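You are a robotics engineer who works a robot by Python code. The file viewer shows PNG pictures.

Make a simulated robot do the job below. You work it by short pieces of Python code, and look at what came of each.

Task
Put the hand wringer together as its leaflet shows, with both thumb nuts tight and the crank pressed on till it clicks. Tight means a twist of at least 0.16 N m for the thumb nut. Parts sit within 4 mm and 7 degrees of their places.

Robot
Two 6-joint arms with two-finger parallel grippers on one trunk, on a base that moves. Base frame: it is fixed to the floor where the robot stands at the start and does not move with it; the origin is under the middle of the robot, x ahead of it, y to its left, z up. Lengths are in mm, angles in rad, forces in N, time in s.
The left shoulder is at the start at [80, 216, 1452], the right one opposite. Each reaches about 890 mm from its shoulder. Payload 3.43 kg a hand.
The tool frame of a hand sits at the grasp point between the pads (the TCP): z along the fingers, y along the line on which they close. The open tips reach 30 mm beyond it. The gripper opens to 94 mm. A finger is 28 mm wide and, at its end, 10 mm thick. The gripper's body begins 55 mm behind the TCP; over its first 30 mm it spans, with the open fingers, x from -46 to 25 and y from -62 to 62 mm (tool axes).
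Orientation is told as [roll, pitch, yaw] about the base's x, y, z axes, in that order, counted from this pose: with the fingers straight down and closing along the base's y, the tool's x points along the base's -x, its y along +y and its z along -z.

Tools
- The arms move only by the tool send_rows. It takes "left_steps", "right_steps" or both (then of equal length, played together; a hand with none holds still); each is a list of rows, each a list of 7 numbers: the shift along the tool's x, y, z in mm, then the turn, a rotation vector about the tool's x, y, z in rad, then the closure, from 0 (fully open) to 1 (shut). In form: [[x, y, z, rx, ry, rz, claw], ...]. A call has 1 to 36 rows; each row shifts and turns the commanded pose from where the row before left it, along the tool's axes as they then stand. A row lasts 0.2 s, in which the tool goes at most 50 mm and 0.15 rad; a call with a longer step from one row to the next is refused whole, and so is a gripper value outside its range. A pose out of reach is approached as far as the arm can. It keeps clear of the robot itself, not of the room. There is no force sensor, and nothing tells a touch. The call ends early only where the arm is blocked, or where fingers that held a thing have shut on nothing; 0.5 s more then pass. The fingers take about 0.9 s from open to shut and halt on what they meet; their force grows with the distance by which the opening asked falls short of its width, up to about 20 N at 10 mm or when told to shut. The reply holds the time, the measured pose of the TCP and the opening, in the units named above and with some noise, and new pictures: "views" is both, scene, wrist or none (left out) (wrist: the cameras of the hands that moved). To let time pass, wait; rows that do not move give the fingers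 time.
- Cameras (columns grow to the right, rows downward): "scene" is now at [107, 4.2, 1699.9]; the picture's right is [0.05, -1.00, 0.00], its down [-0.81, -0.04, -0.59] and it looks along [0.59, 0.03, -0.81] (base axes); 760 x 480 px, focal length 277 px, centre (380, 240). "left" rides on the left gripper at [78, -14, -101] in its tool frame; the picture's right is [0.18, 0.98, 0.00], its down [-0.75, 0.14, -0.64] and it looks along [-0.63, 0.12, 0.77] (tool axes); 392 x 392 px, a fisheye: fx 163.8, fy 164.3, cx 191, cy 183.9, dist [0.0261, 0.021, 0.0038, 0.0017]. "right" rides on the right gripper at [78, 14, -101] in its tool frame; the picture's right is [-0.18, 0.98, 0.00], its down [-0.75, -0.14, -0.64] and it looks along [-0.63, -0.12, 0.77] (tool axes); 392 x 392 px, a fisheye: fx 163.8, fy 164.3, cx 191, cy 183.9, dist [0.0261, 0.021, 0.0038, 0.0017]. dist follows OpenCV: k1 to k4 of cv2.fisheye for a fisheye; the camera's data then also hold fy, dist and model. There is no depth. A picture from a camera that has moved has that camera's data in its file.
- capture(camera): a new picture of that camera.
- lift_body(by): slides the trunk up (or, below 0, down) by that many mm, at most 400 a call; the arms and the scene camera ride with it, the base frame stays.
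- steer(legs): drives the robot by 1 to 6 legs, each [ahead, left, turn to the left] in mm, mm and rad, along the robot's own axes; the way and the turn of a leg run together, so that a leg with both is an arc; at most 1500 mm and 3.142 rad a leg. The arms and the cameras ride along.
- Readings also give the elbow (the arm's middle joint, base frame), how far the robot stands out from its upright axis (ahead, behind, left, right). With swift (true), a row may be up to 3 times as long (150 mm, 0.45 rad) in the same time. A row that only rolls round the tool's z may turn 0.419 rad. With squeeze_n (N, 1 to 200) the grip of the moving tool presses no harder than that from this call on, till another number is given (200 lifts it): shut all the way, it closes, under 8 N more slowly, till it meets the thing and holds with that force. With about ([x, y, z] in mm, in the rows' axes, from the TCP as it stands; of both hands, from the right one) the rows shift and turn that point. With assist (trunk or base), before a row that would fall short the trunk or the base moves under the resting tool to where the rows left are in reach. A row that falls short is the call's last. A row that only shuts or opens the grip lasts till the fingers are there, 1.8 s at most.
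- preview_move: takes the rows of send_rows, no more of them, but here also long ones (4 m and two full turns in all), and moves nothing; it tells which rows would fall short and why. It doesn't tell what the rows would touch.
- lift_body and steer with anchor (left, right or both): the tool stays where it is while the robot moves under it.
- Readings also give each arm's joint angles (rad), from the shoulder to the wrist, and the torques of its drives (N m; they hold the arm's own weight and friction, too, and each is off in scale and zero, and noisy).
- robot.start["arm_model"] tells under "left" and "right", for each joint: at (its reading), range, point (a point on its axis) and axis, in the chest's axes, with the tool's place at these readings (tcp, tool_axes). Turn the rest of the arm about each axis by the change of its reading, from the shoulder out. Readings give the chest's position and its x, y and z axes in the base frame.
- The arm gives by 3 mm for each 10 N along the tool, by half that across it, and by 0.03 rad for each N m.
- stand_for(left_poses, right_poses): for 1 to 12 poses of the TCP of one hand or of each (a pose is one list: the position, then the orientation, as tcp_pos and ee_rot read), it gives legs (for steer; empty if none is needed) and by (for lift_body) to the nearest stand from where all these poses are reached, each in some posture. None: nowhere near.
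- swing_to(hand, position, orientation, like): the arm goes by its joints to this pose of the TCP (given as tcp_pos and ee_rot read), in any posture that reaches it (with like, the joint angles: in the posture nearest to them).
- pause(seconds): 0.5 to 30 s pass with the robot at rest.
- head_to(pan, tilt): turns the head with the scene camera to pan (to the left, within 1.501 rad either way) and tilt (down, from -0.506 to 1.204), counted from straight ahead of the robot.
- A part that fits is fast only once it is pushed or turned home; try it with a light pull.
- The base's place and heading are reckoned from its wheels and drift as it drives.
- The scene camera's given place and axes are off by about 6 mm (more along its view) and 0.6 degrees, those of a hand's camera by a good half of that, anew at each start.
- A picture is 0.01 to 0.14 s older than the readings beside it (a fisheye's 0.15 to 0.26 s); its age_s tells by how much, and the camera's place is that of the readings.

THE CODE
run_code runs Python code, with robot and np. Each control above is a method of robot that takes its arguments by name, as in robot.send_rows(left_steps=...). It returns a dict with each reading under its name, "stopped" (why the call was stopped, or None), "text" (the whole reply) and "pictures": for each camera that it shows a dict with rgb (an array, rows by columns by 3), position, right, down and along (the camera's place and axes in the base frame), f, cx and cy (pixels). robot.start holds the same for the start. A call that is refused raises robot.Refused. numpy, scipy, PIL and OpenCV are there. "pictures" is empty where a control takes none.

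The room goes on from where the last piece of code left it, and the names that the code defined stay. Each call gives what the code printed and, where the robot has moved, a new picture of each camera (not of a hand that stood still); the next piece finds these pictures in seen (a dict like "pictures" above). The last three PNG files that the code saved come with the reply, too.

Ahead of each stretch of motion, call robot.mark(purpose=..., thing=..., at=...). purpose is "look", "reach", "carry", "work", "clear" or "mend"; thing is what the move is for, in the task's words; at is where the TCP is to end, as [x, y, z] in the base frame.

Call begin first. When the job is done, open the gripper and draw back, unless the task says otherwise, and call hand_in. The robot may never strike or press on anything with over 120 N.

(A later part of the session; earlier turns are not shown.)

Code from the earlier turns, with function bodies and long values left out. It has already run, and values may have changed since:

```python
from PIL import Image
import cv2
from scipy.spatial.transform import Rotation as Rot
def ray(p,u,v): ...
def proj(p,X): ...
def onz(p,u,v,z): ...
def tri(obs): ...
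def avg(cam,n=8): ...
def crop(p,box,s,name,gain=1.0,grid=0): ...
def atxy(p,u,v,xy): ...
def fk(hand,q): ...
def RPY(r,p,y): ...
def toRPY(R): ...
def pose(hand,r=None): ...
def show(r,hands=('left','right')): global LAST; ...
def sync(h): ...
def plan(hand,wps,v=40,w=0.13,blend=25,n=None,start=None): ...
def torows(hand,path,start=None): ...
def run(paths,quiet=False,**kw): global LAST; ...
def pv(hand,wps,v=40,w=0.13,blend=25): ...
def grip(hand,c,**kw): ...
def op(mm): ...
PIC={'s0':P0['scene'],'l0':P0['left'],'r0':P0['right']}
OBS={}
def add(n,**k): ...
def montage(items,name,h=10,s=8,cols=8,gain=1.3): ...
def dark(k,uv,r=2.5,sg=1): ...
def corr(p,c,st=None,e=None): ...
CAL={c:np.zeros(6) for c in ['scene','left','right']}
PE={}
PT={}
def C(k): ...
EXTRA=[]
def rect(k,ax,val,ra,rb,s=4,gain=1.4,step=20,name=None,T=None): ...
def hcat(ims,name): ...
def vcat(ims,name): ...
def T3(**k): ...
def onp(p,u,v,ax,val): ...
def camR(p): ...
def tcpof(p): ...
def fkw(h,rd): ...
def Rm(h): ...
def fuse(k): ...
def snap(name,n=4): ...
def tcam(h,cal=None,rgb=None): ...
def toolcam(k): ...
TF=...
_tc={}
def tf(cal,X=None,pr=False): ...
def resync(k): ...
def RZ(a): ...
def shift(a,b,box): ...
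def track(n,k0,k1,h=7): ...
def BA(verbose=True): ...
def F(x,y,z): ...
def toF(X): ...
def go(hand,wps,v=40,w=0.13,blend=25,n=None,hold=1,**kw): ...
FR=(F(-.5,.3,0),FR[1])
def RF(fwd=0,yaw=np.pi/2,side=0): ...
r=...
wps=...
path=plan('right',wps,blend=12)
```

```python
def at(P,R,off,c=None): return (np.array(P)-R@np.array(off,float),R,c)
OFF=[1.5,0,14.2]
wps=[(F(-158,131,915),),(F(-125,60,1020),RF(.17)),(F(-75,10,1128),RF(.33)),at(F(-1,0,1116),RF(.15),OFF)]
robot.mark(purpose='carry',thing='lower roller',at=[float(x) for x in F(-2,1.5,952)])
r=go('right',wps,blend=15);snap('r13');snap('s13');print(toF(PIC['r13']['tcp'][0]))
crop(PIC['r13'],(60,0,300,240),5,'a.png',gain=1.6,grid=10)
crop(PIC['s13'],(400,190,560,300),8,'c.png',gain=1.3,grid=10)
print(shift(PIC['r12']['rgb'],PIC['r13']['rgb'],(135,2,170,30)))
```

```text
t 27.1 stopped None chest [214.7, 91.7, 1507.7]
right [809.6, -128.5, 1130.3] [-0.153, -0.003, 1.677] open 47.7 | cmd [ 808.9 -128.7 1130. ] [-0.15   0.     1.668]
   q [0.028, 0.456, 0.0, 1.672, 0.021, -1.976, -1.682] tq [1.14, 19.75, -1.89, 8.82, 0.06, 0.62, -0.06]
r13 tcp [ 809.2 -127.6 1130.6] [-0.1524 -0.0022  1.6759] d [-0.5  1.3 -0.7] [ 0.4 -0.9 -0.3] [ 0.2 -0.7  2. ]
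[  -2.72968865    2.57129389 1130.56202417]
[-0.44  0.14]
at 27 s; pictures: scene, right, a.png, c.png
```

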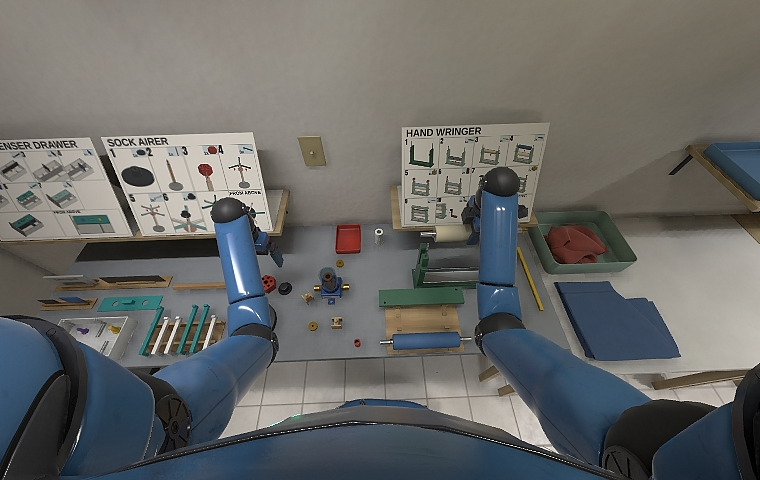

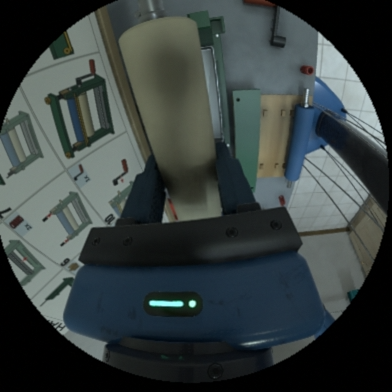

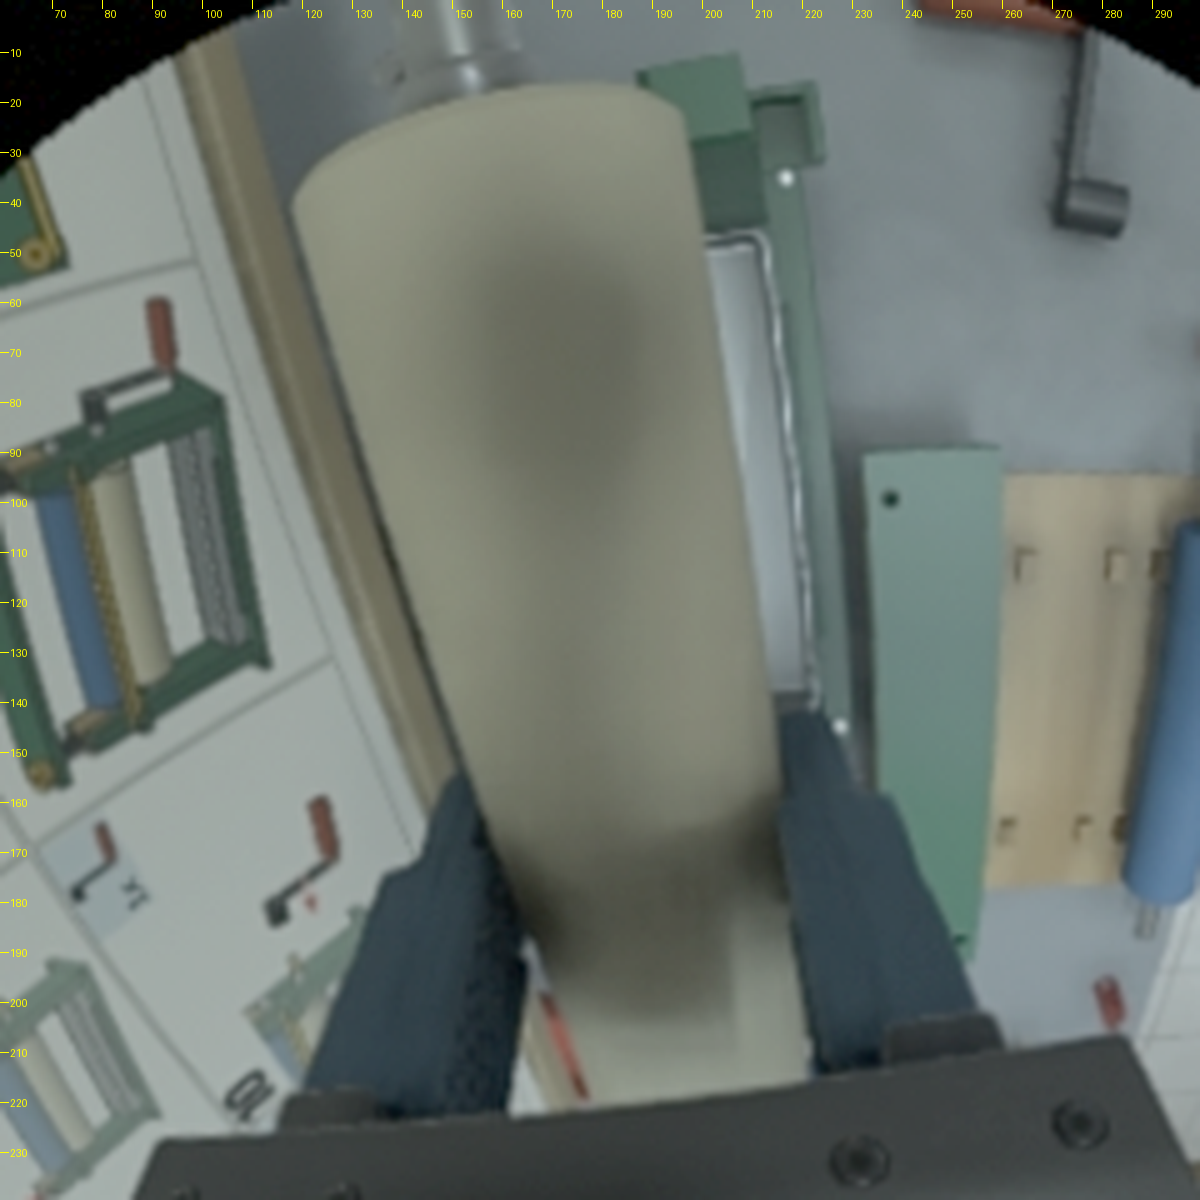

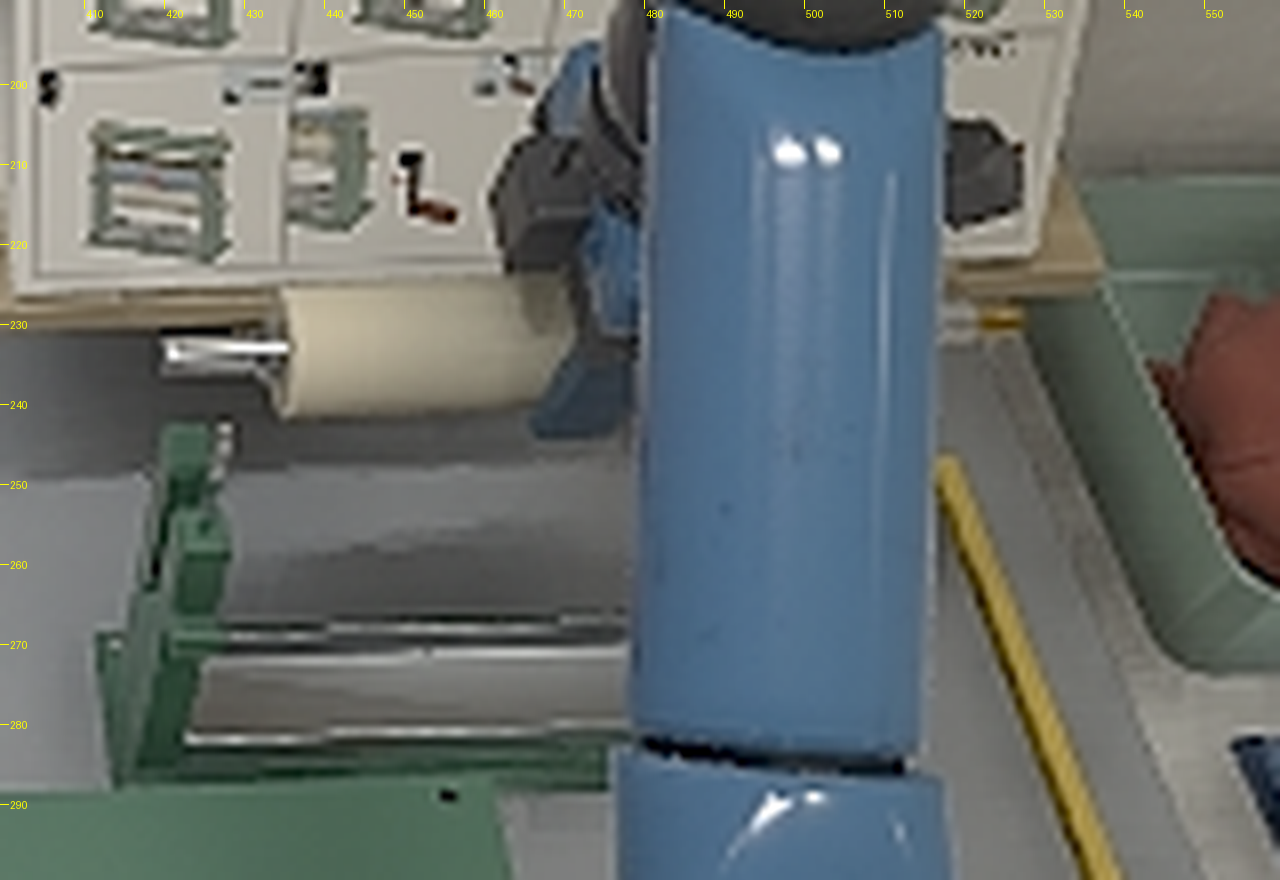

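```python
def view(k,target,up=(0,0,1),f=900,size=(1300,1000),gain=1.4,name=None):
    p=C(k);z=np.array(target,float)-p['position'];z/=np.linalg.norm(z);x=np.cross(z,up);x/=np.linalg.norm(x);y=np.cross(z,x)
    U,V=np.meshgrid(np.arange(size[0])-size[0]/2,np.arange(size[1])-size[1]/2)
    uv=proj(p,p['position']+U[...,None]*x+V[...,None]*y+f*z).astype(np.float32)
    im=Image.fromarray((255*(cv2.remap(p['rgb'],uv[...,0],uv[...,1],cv2.INTER_LANCZOS4)/255.)**(1/gain)).astype(np.uint8))
    if name: im.save(name)
    return im
view('r13',[1030,-110,1120],f=750,gain=1.2,name='a.png')
add('barR',r13=dark('r13',(237.7,99.3),3),s11=dark('s11',(455.6,289),2),s13=dark('s13',(455.6,289),2));add('barL',r13=dark('r13',(251.3,187.5),2.5),s13=dark('s13',(384.5,301),2),s11=dark('s11',(384.5,301),2),s10=dark('s10',(384.5,301),2))
add('scrFR',r13=(216.8,35),s11=(490.2,285.8));add('scrFL',r13=(227.7,144.7),r10=dark('r10',proj(C('r10'),PT['scrFL']),3,-1))
add('seamLo',r11=(64.5,211.3),r2=(80,196.5));add('seamLi',r11=(52.8,199),r2=(75.8,197))
add('RtopIF',r13=(209.7,25.6),s2=(510.8,245.8),s11=(504.2,256),s1=(466.6,192.8))
add('RtopOF',r13=(207,10.2),s2=(515.3,245.5),s11=(508.6,255.7),s1=(472.3,192.6))
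add('studL',s11=(428.2,243.3),s13=(427.6,243.1));add('studR',r13=(139.2,14.4),s11=(508.8,229.9),s2=(516.2,218.2),s1=(471.1,168.8),s7=(516.3,218.2))
for n in ['nut1','nut2','ftop','cart']:
    for k in ['s13','l10']: OBS[n][k]=dark(k,proj(C(k),PT[n]),{'ftop':3 if k[0]=='s' else 6,'cart':3}.get(n,2.3))
BA();tf(CAL,pr=True)
montage([(n,k,uv) for n in OBS for k,uv in OBS[n].items() if k in('r13','r10','r11','l10') or n in ('seamLo','seamLi','RtopIF','RtopOF','studR')],'b.png',gain=1.7)
```

```text
scene [-0.8  3.1 -4.8] [-0.0148 -0.0056  0.0117] sd [2.4 2.2 1.8] [0.0022 0.0024 0.0013]
left [1.1 2.2 0.5] [0.0007 0.0043 0.0072] sd [0.3 1.1 1.2] [0.0018 0.0018 0.0011]
right [ 1.5 -1.4  0.1] [-0.0039  0.0075 -0.0004] sd [0.2 1.1 1.2] [0.0016 0.0012 0.001 ]
{0: array([4.5224, 1.054 , 0.0011])} cost 253.9 dof 226
nut1 [603.5 351.9 838.5] F [-161.1  499.7  838.5] [0.7 0.4 1.6] {}
nut2 [850.5 295.6 837.8] F [ 79.3 419.7 837.8] [0.9 0.5 1.8] {}
fscrew [696.6 305.7 827.4] F [-72.8 444.7 827.4] [0.6 0.4 1.6] {'l0': 1.1}
ftop [744.2 309.9 925.7] F [-25.1 444.2 925.7] [0.6 0.4 1.5] {}
barL [684.5 113.7 871.9] F [-103.5  254.8  871.9] [0.5 0.5 1.6] {'r13': 4.7}
barR [ 745.5 -131.4  869.2] F [-66.6   4.9 869.2] [0.3 0.6 1.5] {'r11': 1.0}
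cart [965.5 150.4 893.7] F [179.8 264.1 893.7] [1.1 0.6 1.8] {}
spr1 [555.3 196.4 854.8] F [-224.   349.5  854.8] [0.7 0.5 1.6] {}
studL [ 780.5   -8.1 1091.2] F [ -19.8  124.3 1091.2] [0.7 0.7 1.6] {}
hub [746.2 551.2 853. ] F [  0.3 684.3 853. ] [0.9 0.8 1.9] {'r2': 0.7}
scrFL [761.1  -0.5 830.5] F [-38.3 133.6 830.5] [0.4 0.7 1.6] {}
baseBL [842.   13.1 829.7] F [ 43.5 139.4 829.7] [1.1 1.1 1.9] {}
scrFR [ 786.  -268.5  830.4] F [ -39.5 -135.5  830.4] [0.8 0.8 2.3] {}
RinF [ 794.3 -248.7  829.1] F [ -29.3 -116.6  829.1] [0.8 0.8 2. ] {}
LoutF [769.8  -0.6 832.1] F [-29.7 132.8 832.1] [0.7 1.1 1.7] {}
LoutB [826.8   7.3 832. ] F [ 27.8 135.1 832. ] [2.9 4.2 3.1] {}
spr2 [ 587.7 -208.5  854.1] F [-231.1  -56.6  854.1] [0.7 0.7 1.8] {}
seamLo [769.1   0.3 927.2] F [-30.3 133.7 927.2] [0.6 0.7 1.6] {}
seamLi [774.  -16.2 925.6] F [-26.9 116.8 925.6] [0.6 0.7 1.6] {'r2': 1.2}
RtopIF [ 793.2 -250.8 1022.9] F [ -30.6 -118.5 1022.9] [0.6 0.8 2.1] {'s2': 0.9, 's11': 0.7, 's1': 0.8}
RtopOF [ 795.2 -267.7 1021.9] F [ -30.2 -135.6 1021.9] [0.6 0.8 2.1] {}
studR [ 843.2 -254.3 1087.9] F [  18.8 -126.9 1087.9] [1.1 0.9 2.7] {'s1': 0.7}
scrA [ 25.12  39.23 -66.62] [-0.   0.  -0.  -0.3  0.   0.2  0.   0.1]
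scrB [ 25.14  21.53 -66.67] [-0.1  0.2  0.  -0.1  0.   0.  -0.2 -0.2]
tipA [13.8   1.42 28.38] [-0.1 -0.1 -0.2  0.3  0.  -0.1  0.2  0.2 -0.1 -0.1  0.1 -0.1]
tipB [-13.17   1.55  28.2 ] [ 0.2  0.2  0.  -0.1 -0.1  0.6  0.2 -0.7 -0.   0. ]
at 27 s; pictures: a.png, b.png
```

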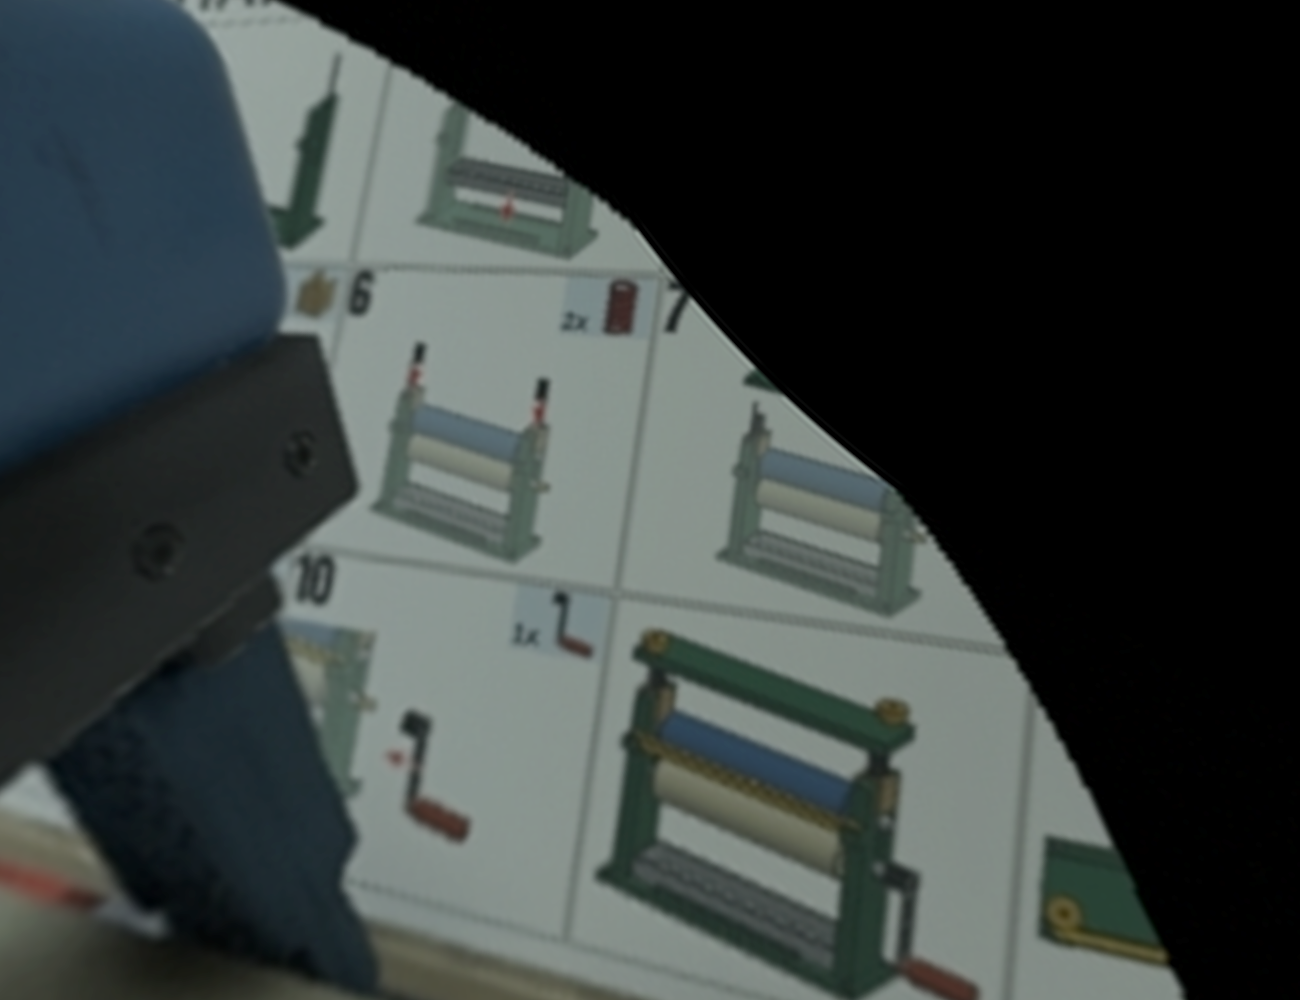

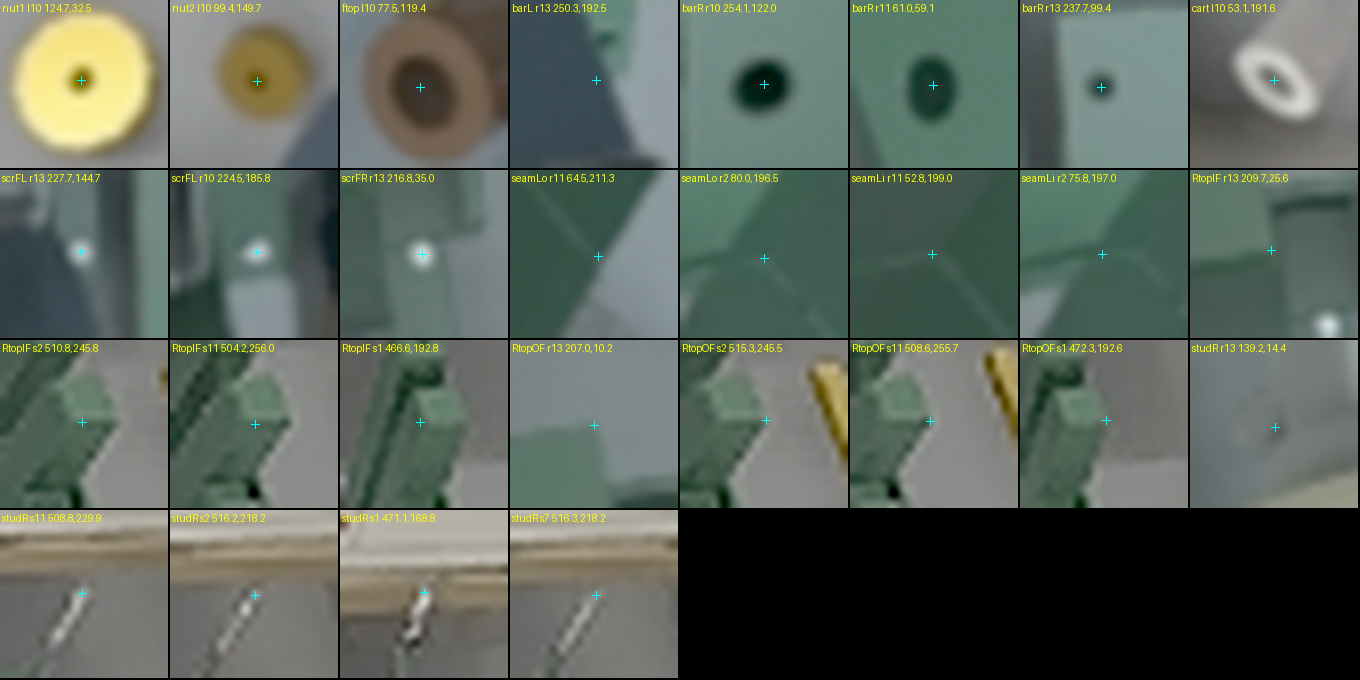

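```python
OBS['barL']['r13']=(251.3,187.4);del OBS['seamLi']['r2'];OBS['ftop']['l10']=(78.1,120.3);OBS['barR']['r11']=(60.9,59.5);OBS['barR']['r10']=(253.8,122.3);OBS['cart']['l10']=(53.2,191.9)
for k in ['s2','s11','s1']: OBS['RtopIF'].pop(k)
add('RtopOF',s2=(515.0,245.5),s11=(508.6,255.7),s1=(472.1,192.6),r13=(207.2,10.1));add('studR',s2=(515.9,218.4),s7=(516.1,218.3))
_tf=tf
def tf(cal,X=None,pr=False):
    key=(cal['left'].tobytes(),cal['right'].tobytes())
    if key in _tc and not pr: return _tc[key]
    cams={h:tcam(h,cal) for h in ['left','right']};out=[];Q={}
    for n,ob in TF.items():
        A=np.zeros((3,3));b=np.zeros(3)
        for h,sg,g,u,v in ob:
            o,d=ray(cams[h],u,v);o=o*[1,sg,1]-[0,g,0];d=d*[1,sg,1];M=np.eye(3)-np.outer(d,d);A+=M;b+=M@o
        P=np.linalg.solve(A,b);Q[n]=P
        e=np.concatenate([proj(cams[h],(P+[0,g,0])*[1,sg,1])-[u,v] for h,sg,g,u,v in ob]);out.append(e/(.6 if n=='tipB' else .3))
        if pr: print(n,P.round(2),abs(e).max().round(1))
    out.append([(Q['tipA'][0]+Q['tipB'][0])/1.,(Q['tipA'][1])/1.5,(Q['tipA'][2]-30)/1.5])
    _tc[key]=np.concatenate(out);return _tc[key]
_tc.clear()
SAMEZ=[('barL','barR'),('nut1','nut2'),('studL','studR'),('spr1','spr2'),('scrFL','scrFR'),('RinF','LoutF')]
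def samez(cal,X): return np.array([(X[a][2]-X[b][2])/.4 for a,b in SAMEZ])
EXTRA[:]=[tf,samez]
BA();tf(CAL,pr=True)
def TCP(k):
    t,R=PIC[k]['tcp'];e=PE.get(k,np.zeros(6));E=Rot.from_rotvec(e[3:]).as_matrix();o=PIC[k]['position']
    return o+e[:3]+E@(t-o),E@R
t,R=TCP('r13');print(toF(t),toRPY(FR[1].T@R))
TT=(np.zeros(3),np.array([[0,-1,0],[-1,0,0],[0,0,-1.]]))
vcat([rect(toolcam('r13'),'z',-14.5,(-40,40),(-140,90),T=TT,step=10,s=6),rect('r13','z',1023,(-55,25),(-140,90),T=FR,step=10,s=6)],'a.png')
vcat([rect(k,'z',850,(-190,-130),(-30,290),T=FR,step=10,s=4.5) for k in ['r2','r11','r12','r10']],'b.png')
```

```text
scene [ 0.5  3.1 -5.8] [-0.0151 -0.0066  0.011 ] sd [2.3 2.1 1.6] [0.0021 0.0023 0.0012]
left [1.  1.6 0.9] [0.0005 0.005  0.0079] sd [0.2 0.8 1. ] [0.0017 0.0016 0.0011]
right [ 1.7 -2.   0.5] [-0.0042  0.0061 -0.0004] sd [0.2 0.8 1. ] [0.0015 0.0011 0.001 ]
{0: array([4.091 , 0.8127, 0.0013])} cost 162.9 dof 227
nut1 [603.2 351.9 837. ] F [-161.3  499.7  837. ] [0.6 0.4 1.2] {}
nut2 [850.3 295.6 837. ] F [ 79.1 419.8 837. ] [0.8 0.5 1.3] {}
fscrew [696.7 305.8 826.4] F [-72.8 444.8 826.4] [0.6 0.4 1.3] {'l0': 1.3, 'r3': 0.7}
ftop [744.3 310.  924.5] F [-24.9 444.3 924.5] [0.6 0.4 1.2] {}
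barL [684.6 112.9 869.5] F [-103.4  253.9  869.5] [0.5 0.4 1.1] {}
barR [ 745.5 -131.7  869.1] F [-66.6   4.6 869.1] [0.3 0.5 1.1] {'r11': 1.0}
cart [965.9 150.2 892.6] F [180.2 263.9 892.6] [1.  0.6 1.5] {}
spr1 [555.  196.2 853.6] F [-224.4  349.5  853.6] [0.6 0.5 1.2] {}
studL [ 780.8   -8.8 1090.5] F [ -19.5  123.5 1090.5] [0.7 0.7 1.3] {}
hub [746.6 551.8 851.2] F [  0.7 684.8 851.2] [0.9 0.8 1.6] {'r2': 0.7}
scrFL [761.   -0.5 829.7] F [-38.4 133.7 829.7] [0.4 0.6 1.2] {}
baseBL [842.1  13.  828.8] F [ 43.7 139.3 828.8] [1.  1.  1.6] {}
scrFR [ 786.  -268.7  829.8] F [ -39.5 -135.7  829.8] [0.5 0.7 1.2] {}
RinF [ 793.4 -248.6  830.2] F [ -30.2 -116.4  830.2] [0.7 0.7 1.3] {}
LoutF [770.1  -1.7 830.4] F [-29.4 131.6 830.4] [0.6 0.9 1.3] {}
LoutB [826.7   7.3 831.1] F [ 27.7 135.1 831.1] [2.9 4.1 2.9] {}
spr2 [ 587.7 -208.7  853.6] F [-231.   -56.8  853.6] [0.6 0.7 1.2] {}
seamLo [769.3  -0.1 926.7] F [-30.1 133.3 926.7] [0.6 0.6 1.2] {}
RtopOF [ 794.8 -267.4 1022.5] F [ -30.6 -135.2 1022.5] [0.5 0.7 1.7] {}
studR [ 841.6 -253.3 1090.3] F [  17.3 -125.7 1090.3] [0.6 0.6 1.3] {'s1': 0.9}
scrA [ 24.68  39.73 -65.51] 0.3
scrB [ 24.64  21.82 -65.52] 0.2
tipA [13.66  1.66 29.76] 0.3
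tipB [-13.45   1.8   29.57] 0.7
[  -3.1214849     2.81894561 1130.54242527] [-0.15208506 -0.00248921  1.57908888]
at 27 s; pictures: a.png, b.png
```

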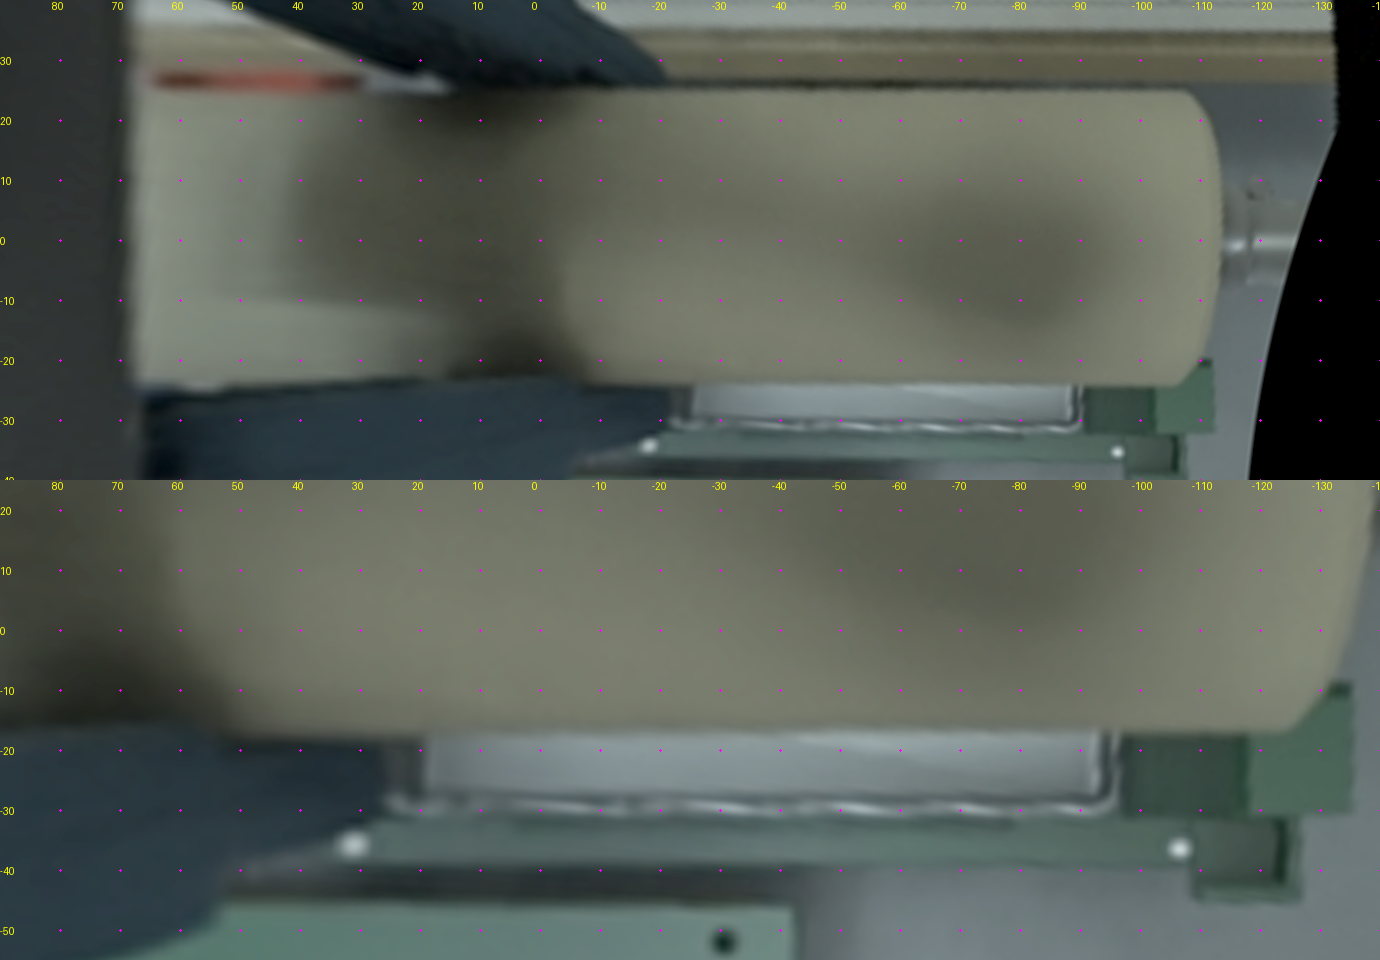

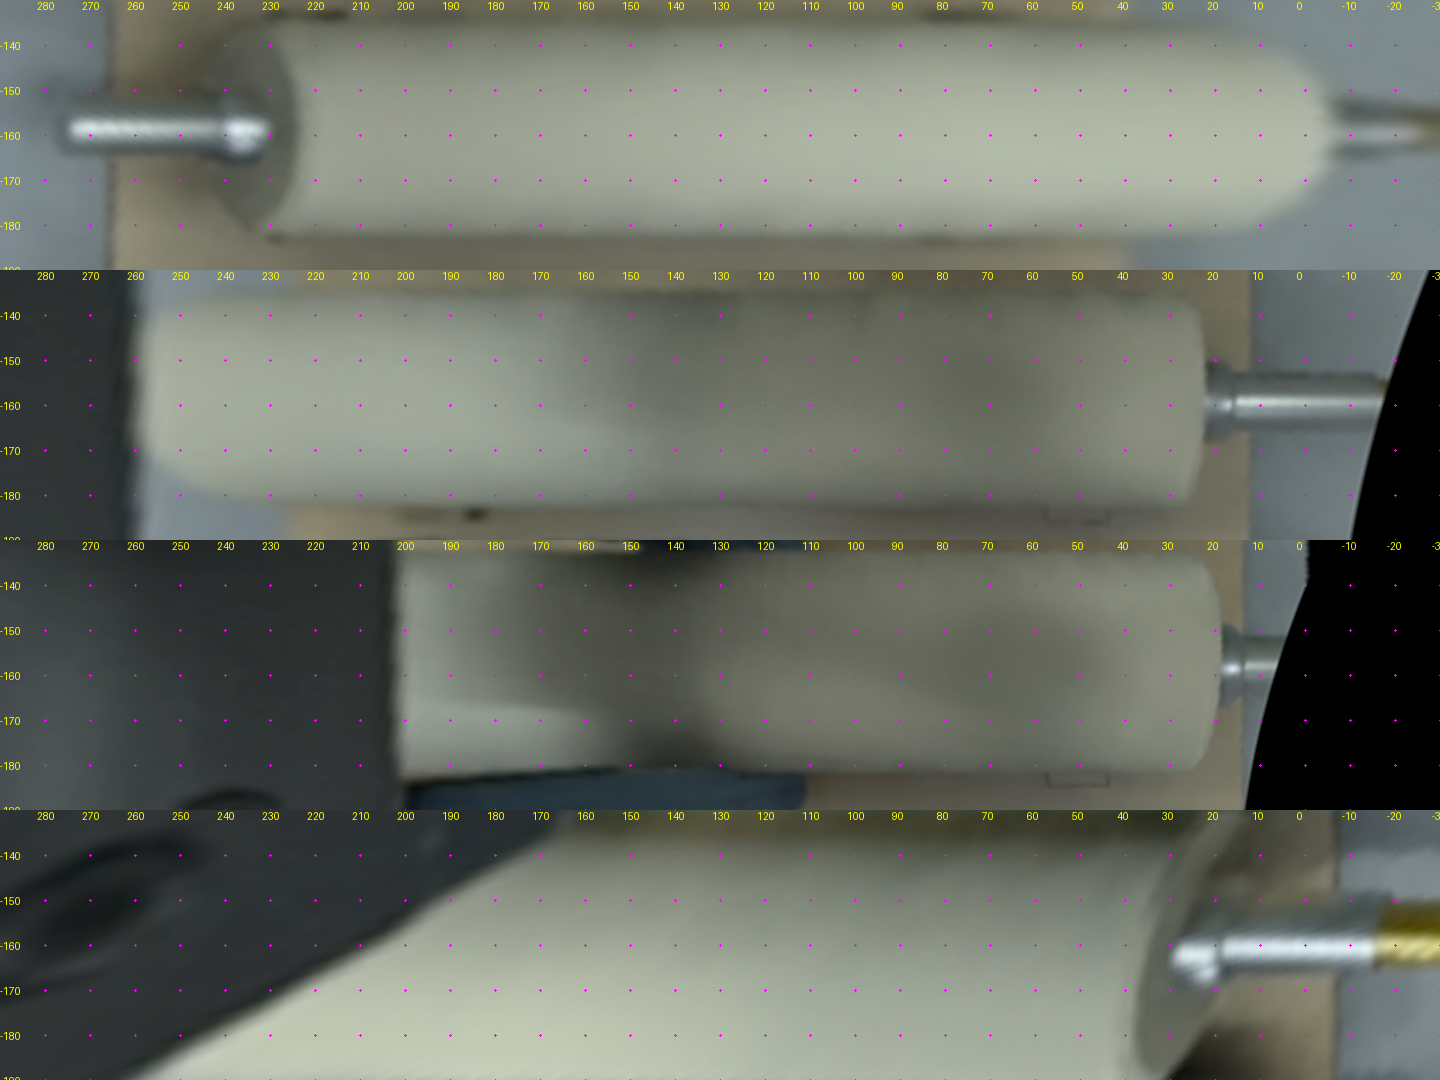

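```python
FR=(F(-.6,-1,0),FR[1]);OFF=[2.8,-.3,14.7]
def held(k,off):
    t,R=TCP(k);print('held',toF(t+R@np.array(off)).round(1),'rpy',toRPY(FR[1].T@R).round(4))
resync('r13')
r=go('right',[at(F(0,0,1100),RF(.14),OFF),at(F(0,0,1036),RF(.1),OFF)],v=28,blend=8);snap('r14');snap('s14');held('r14',OFF)
vcat([rect('r14','z',1036,(-55,35),(-140,-40),T=FR,step=10,s=6),rect('r14','z',1023,(-55,35),(-140,-40),T=FR,step=10,s=6)],'a.png')
crop(PIC['s14'],(400,220,540,290),9,'c.png',gain=1.3,grid=10)
crop(PIC['r14'],(80,0,260,100),7,'b.png',gain=1.6,grid=10)
```

```text
t 29.3 stopped None chest [214.9, 93.0, 1506.3]
right [808.3, -130.1, 1050.4] [-0.096, 0.0, 1.667] open 47.7 | cmd [ 809.6 -128.3 1050.6] [-0.1    0.     1.668]
   q [0.028, 0.412, 0.0, 1.485, 0.009, -1.801, -1.682] tq [1.35, 19.36, -1.84, 8.71, -0.02, 0.45, -0.08]
r14 tcp [ 807.9 -129.5 1051.2] [-0.0964  0.0008  1.6671] d [-0.4  0.3  0.8] [ 0.4 -0.6 -0.8] [-0.1  0.5  0.2]
held [  -1.9   -1.1 1036.6] rpy [-0.0964  0.0008  1.5701]
at 29 s; pictures: scene, right, a.png, c.png, b.png
```

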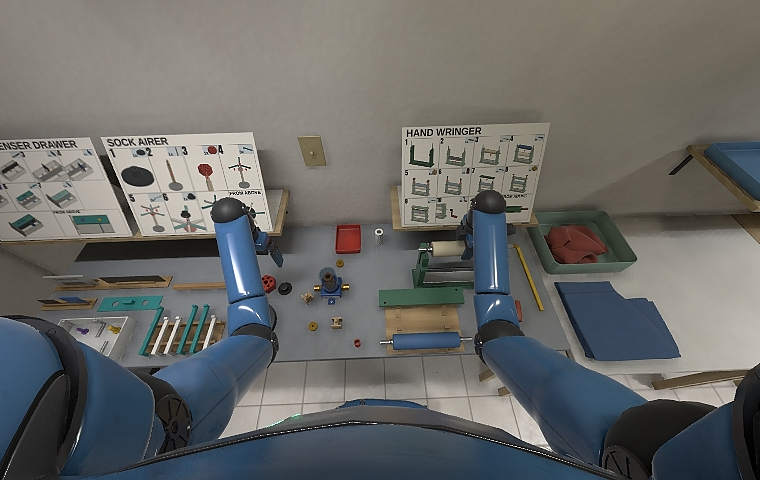

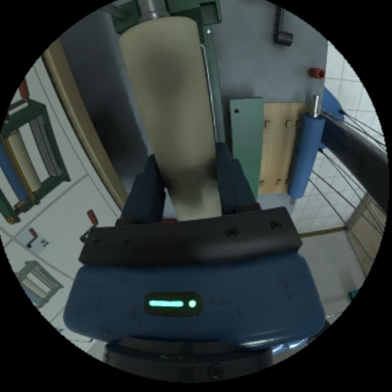

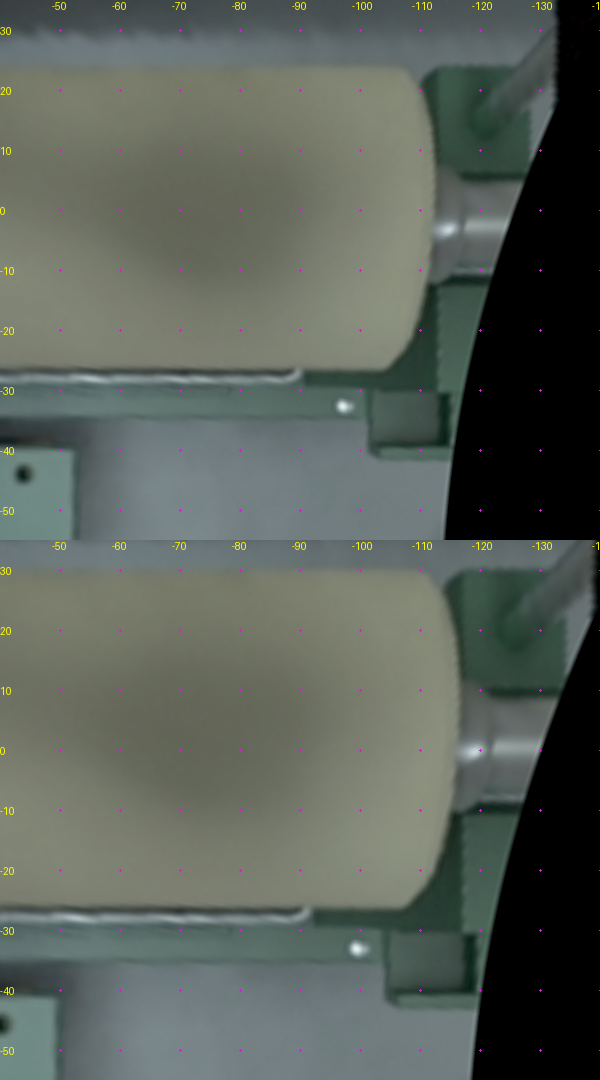

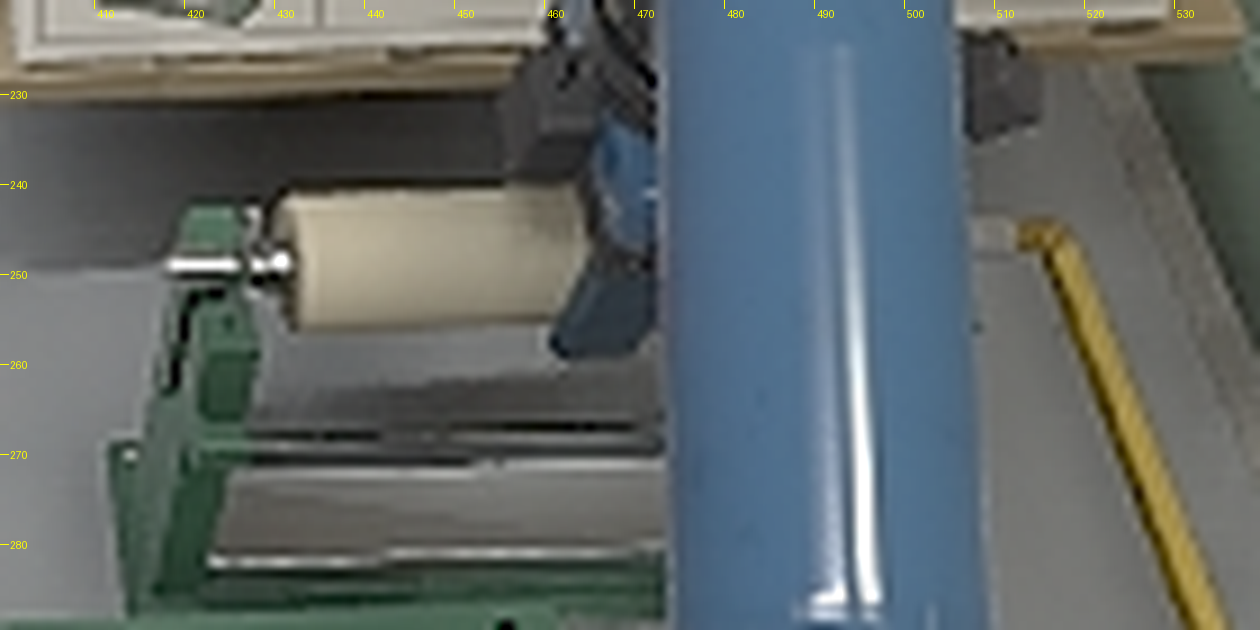

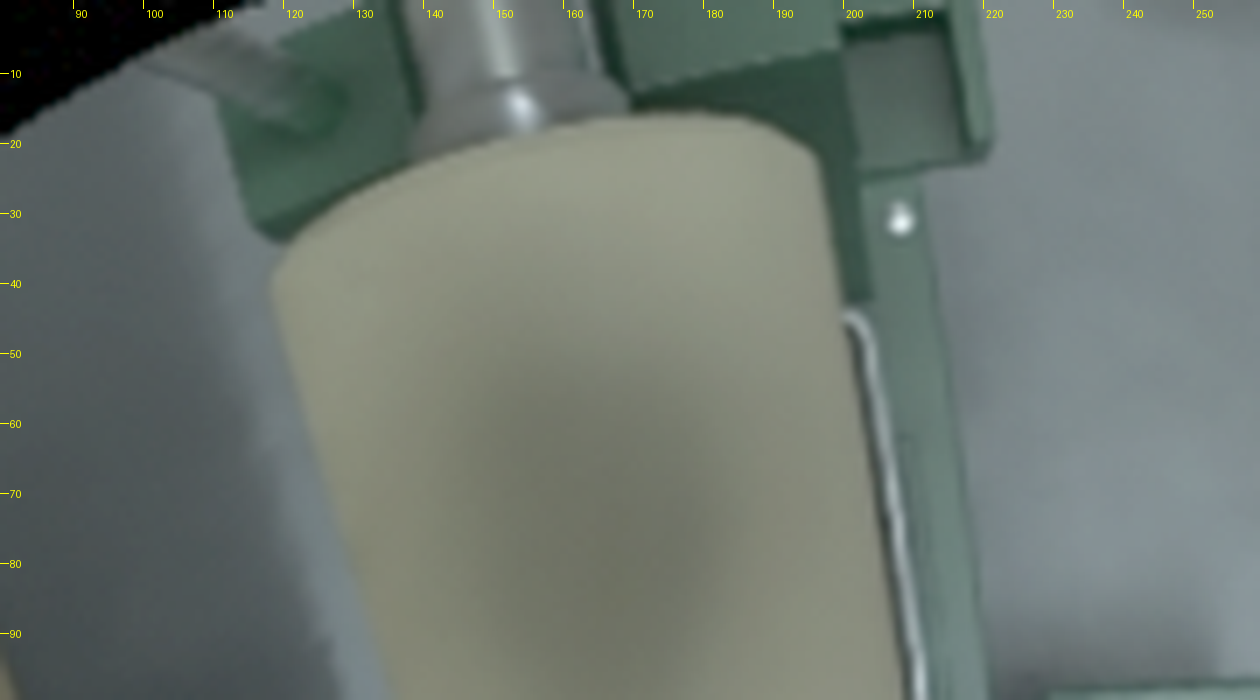

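```python
resync('r14')
r=go('right',[at(F(0,0,1028),RF(.1),OFF),at(F(0,0,936),RF(.05),OFF)],v=16,blend=3);snap('r15');snap('s15');held('r15',OFF)
print(shift(PIC['r14']['rgb'],PIC['r15']['rgb'],(145,2,160,25)))
crop(PIC['s15'],(400,220,540,300),9,'c.png',gain=1.3,grid=10)
crop(PIC['r15'],(80,0,260,100),7,'b.png',gain=1.6,grid=10)
```

```text
t 31.3 stopped None chest [213.4, 91.3, 1506.4]
right [811.5, -127.4, 950.8] [-0.058, 0.001, 1.668] open 47.7 | cmd [ 810.4 -128.2  950.7] [-0.05   0.     1.668]
   q [0.024, 0.433, 0.0, 1.14, 0.007, -1.517, -1.682] tq [0.97, 17.62, -2.0, 7.87, 0.09, 0.25, -0.03]
r15 tcp [ 810.9 -128.   951.6] [-0.0576  0.0004  1.6685] d [-0.3 -0.1  0.5] [ 0.6  0.6 -0.8] [-0.7 -1.1  0.7]
held [  0.6   0.1 937. ] rpy [-0.0576  0.0004  1.5715]
[-1.19 -2.24]
at 31 s; pictures: scene, right, c.png, b.png
```

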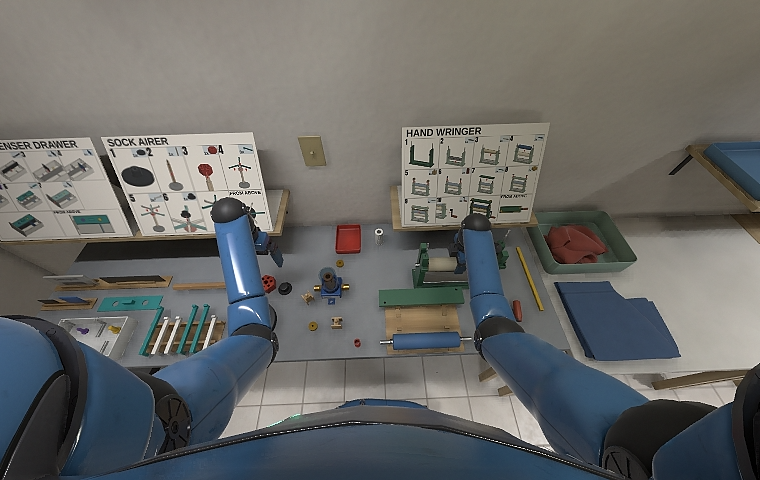

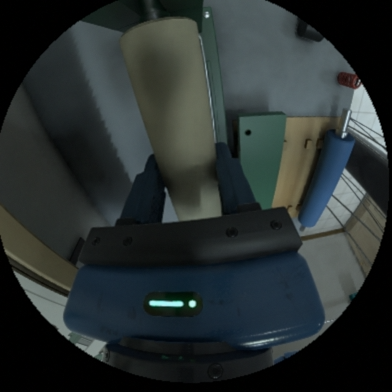

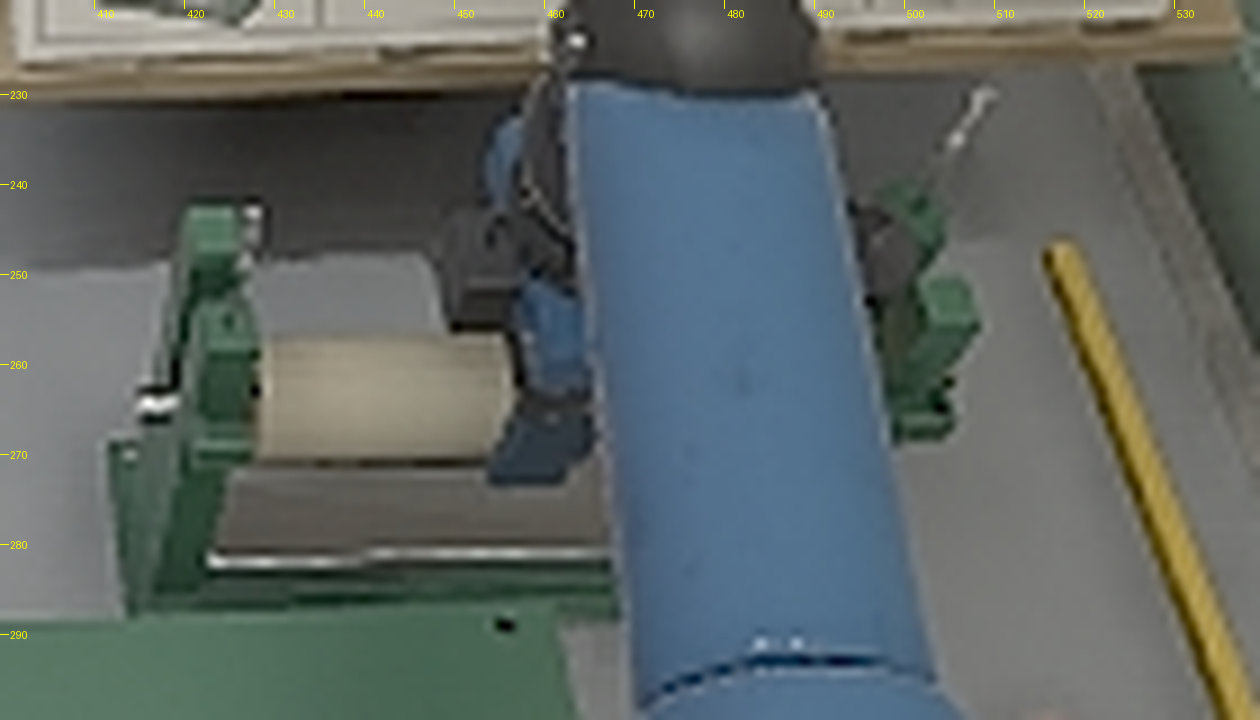

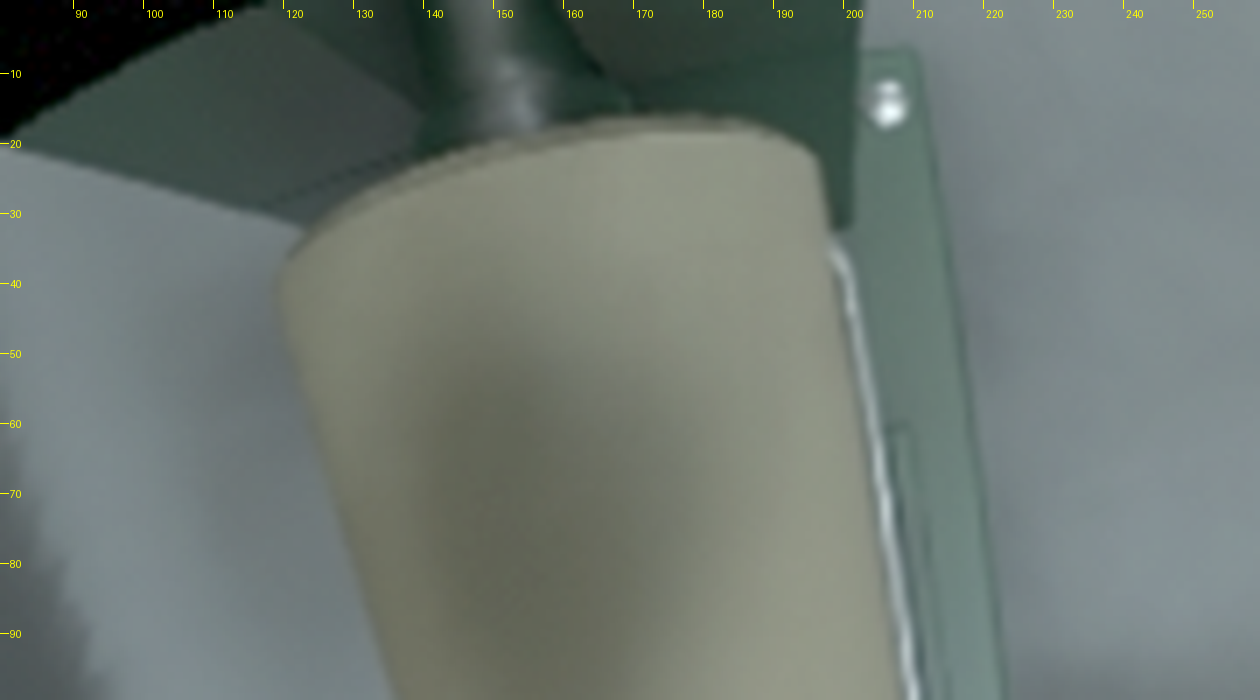

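```python
resync('r15')
robot.mark(purpose='clear',thing='lower roller',at=[float(x) for x in F(-3,3,1005)])
r=grip('right',op(64));snap('r16')
robot.mark(purpose='reach',thing='upper roller',at=[float(x) for x in F(-229,129,865)])
r=go('right',[(F(-3,3,1010),),(F(-110,15,1005),RF(0)),(F(-228.7,128,945),),(F(-228.7,128,905),)],blend=15);snap('r17');snap('s17');held('r17',[0,0,0])
rect('r17','z',850,(-270,-190),(-30,290),T=FR,step=10,s=4.5,name='a.png')
crop(PIC['s17'],(400,220,540,300),9,'c.png',gain=1.3,grid=10)
vcat([rect(k,'z',936,(-55,35),(-140,40),T=FR,step=10,s=6) for k in ['r15','r16']],'b.png')
```

```text
t 32.1 stopped None chest [214.3, 92.0, 1506.3]
right [810.2, -128.7, 950.3] [-0.05, 0.0, 1.668] open 63.8 | cmd [ 810.9 -128.   951.6] [-0.058  0.     1.669]
   q [0.024, 0.438, 0.0, 1.129, 0.005, -1.52, -1.682] tq [1.01, 16.53, -1.85, 7.2, 0.0, 0.19, -0.02]
r16 tcp [ 810.3 -128.6  950.4] [-0.0482 -0.      1.6679] d [ 0.2  0.3 -0.2] [-0.1 -0.1 -0.1] [-0.1 -0.4  0.5]
t 34.9 stopped None chest [214.4, 92.0, 1506.4]
right [574.7, -24.1, 905.9] [0.006, 0.0, 1.66] open 63.8 | cmd [571.7 -25.7 905. ] [0.    0.    1.668]
   q [-0.33, -0.164, 0.0, 1.752, 0.0, -1.593, -1.321] tq [1.37, 6.05, -1.81, 7.06, 0.07, 0.05, -0.09]
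r17 tcp [574. -24. 906.] [0.0059 0.0003 1.6601] d [-0.6  0.4 -0.1] [ 0.7 -0.1 -0.1] [-0.3 -0.6  0.4]
held [-226.2  129.4  906. ] rpy [0.0059 0.0003 1.5631]
at 35 s; pictures: scene, right, a.png, c.png, b.png
```

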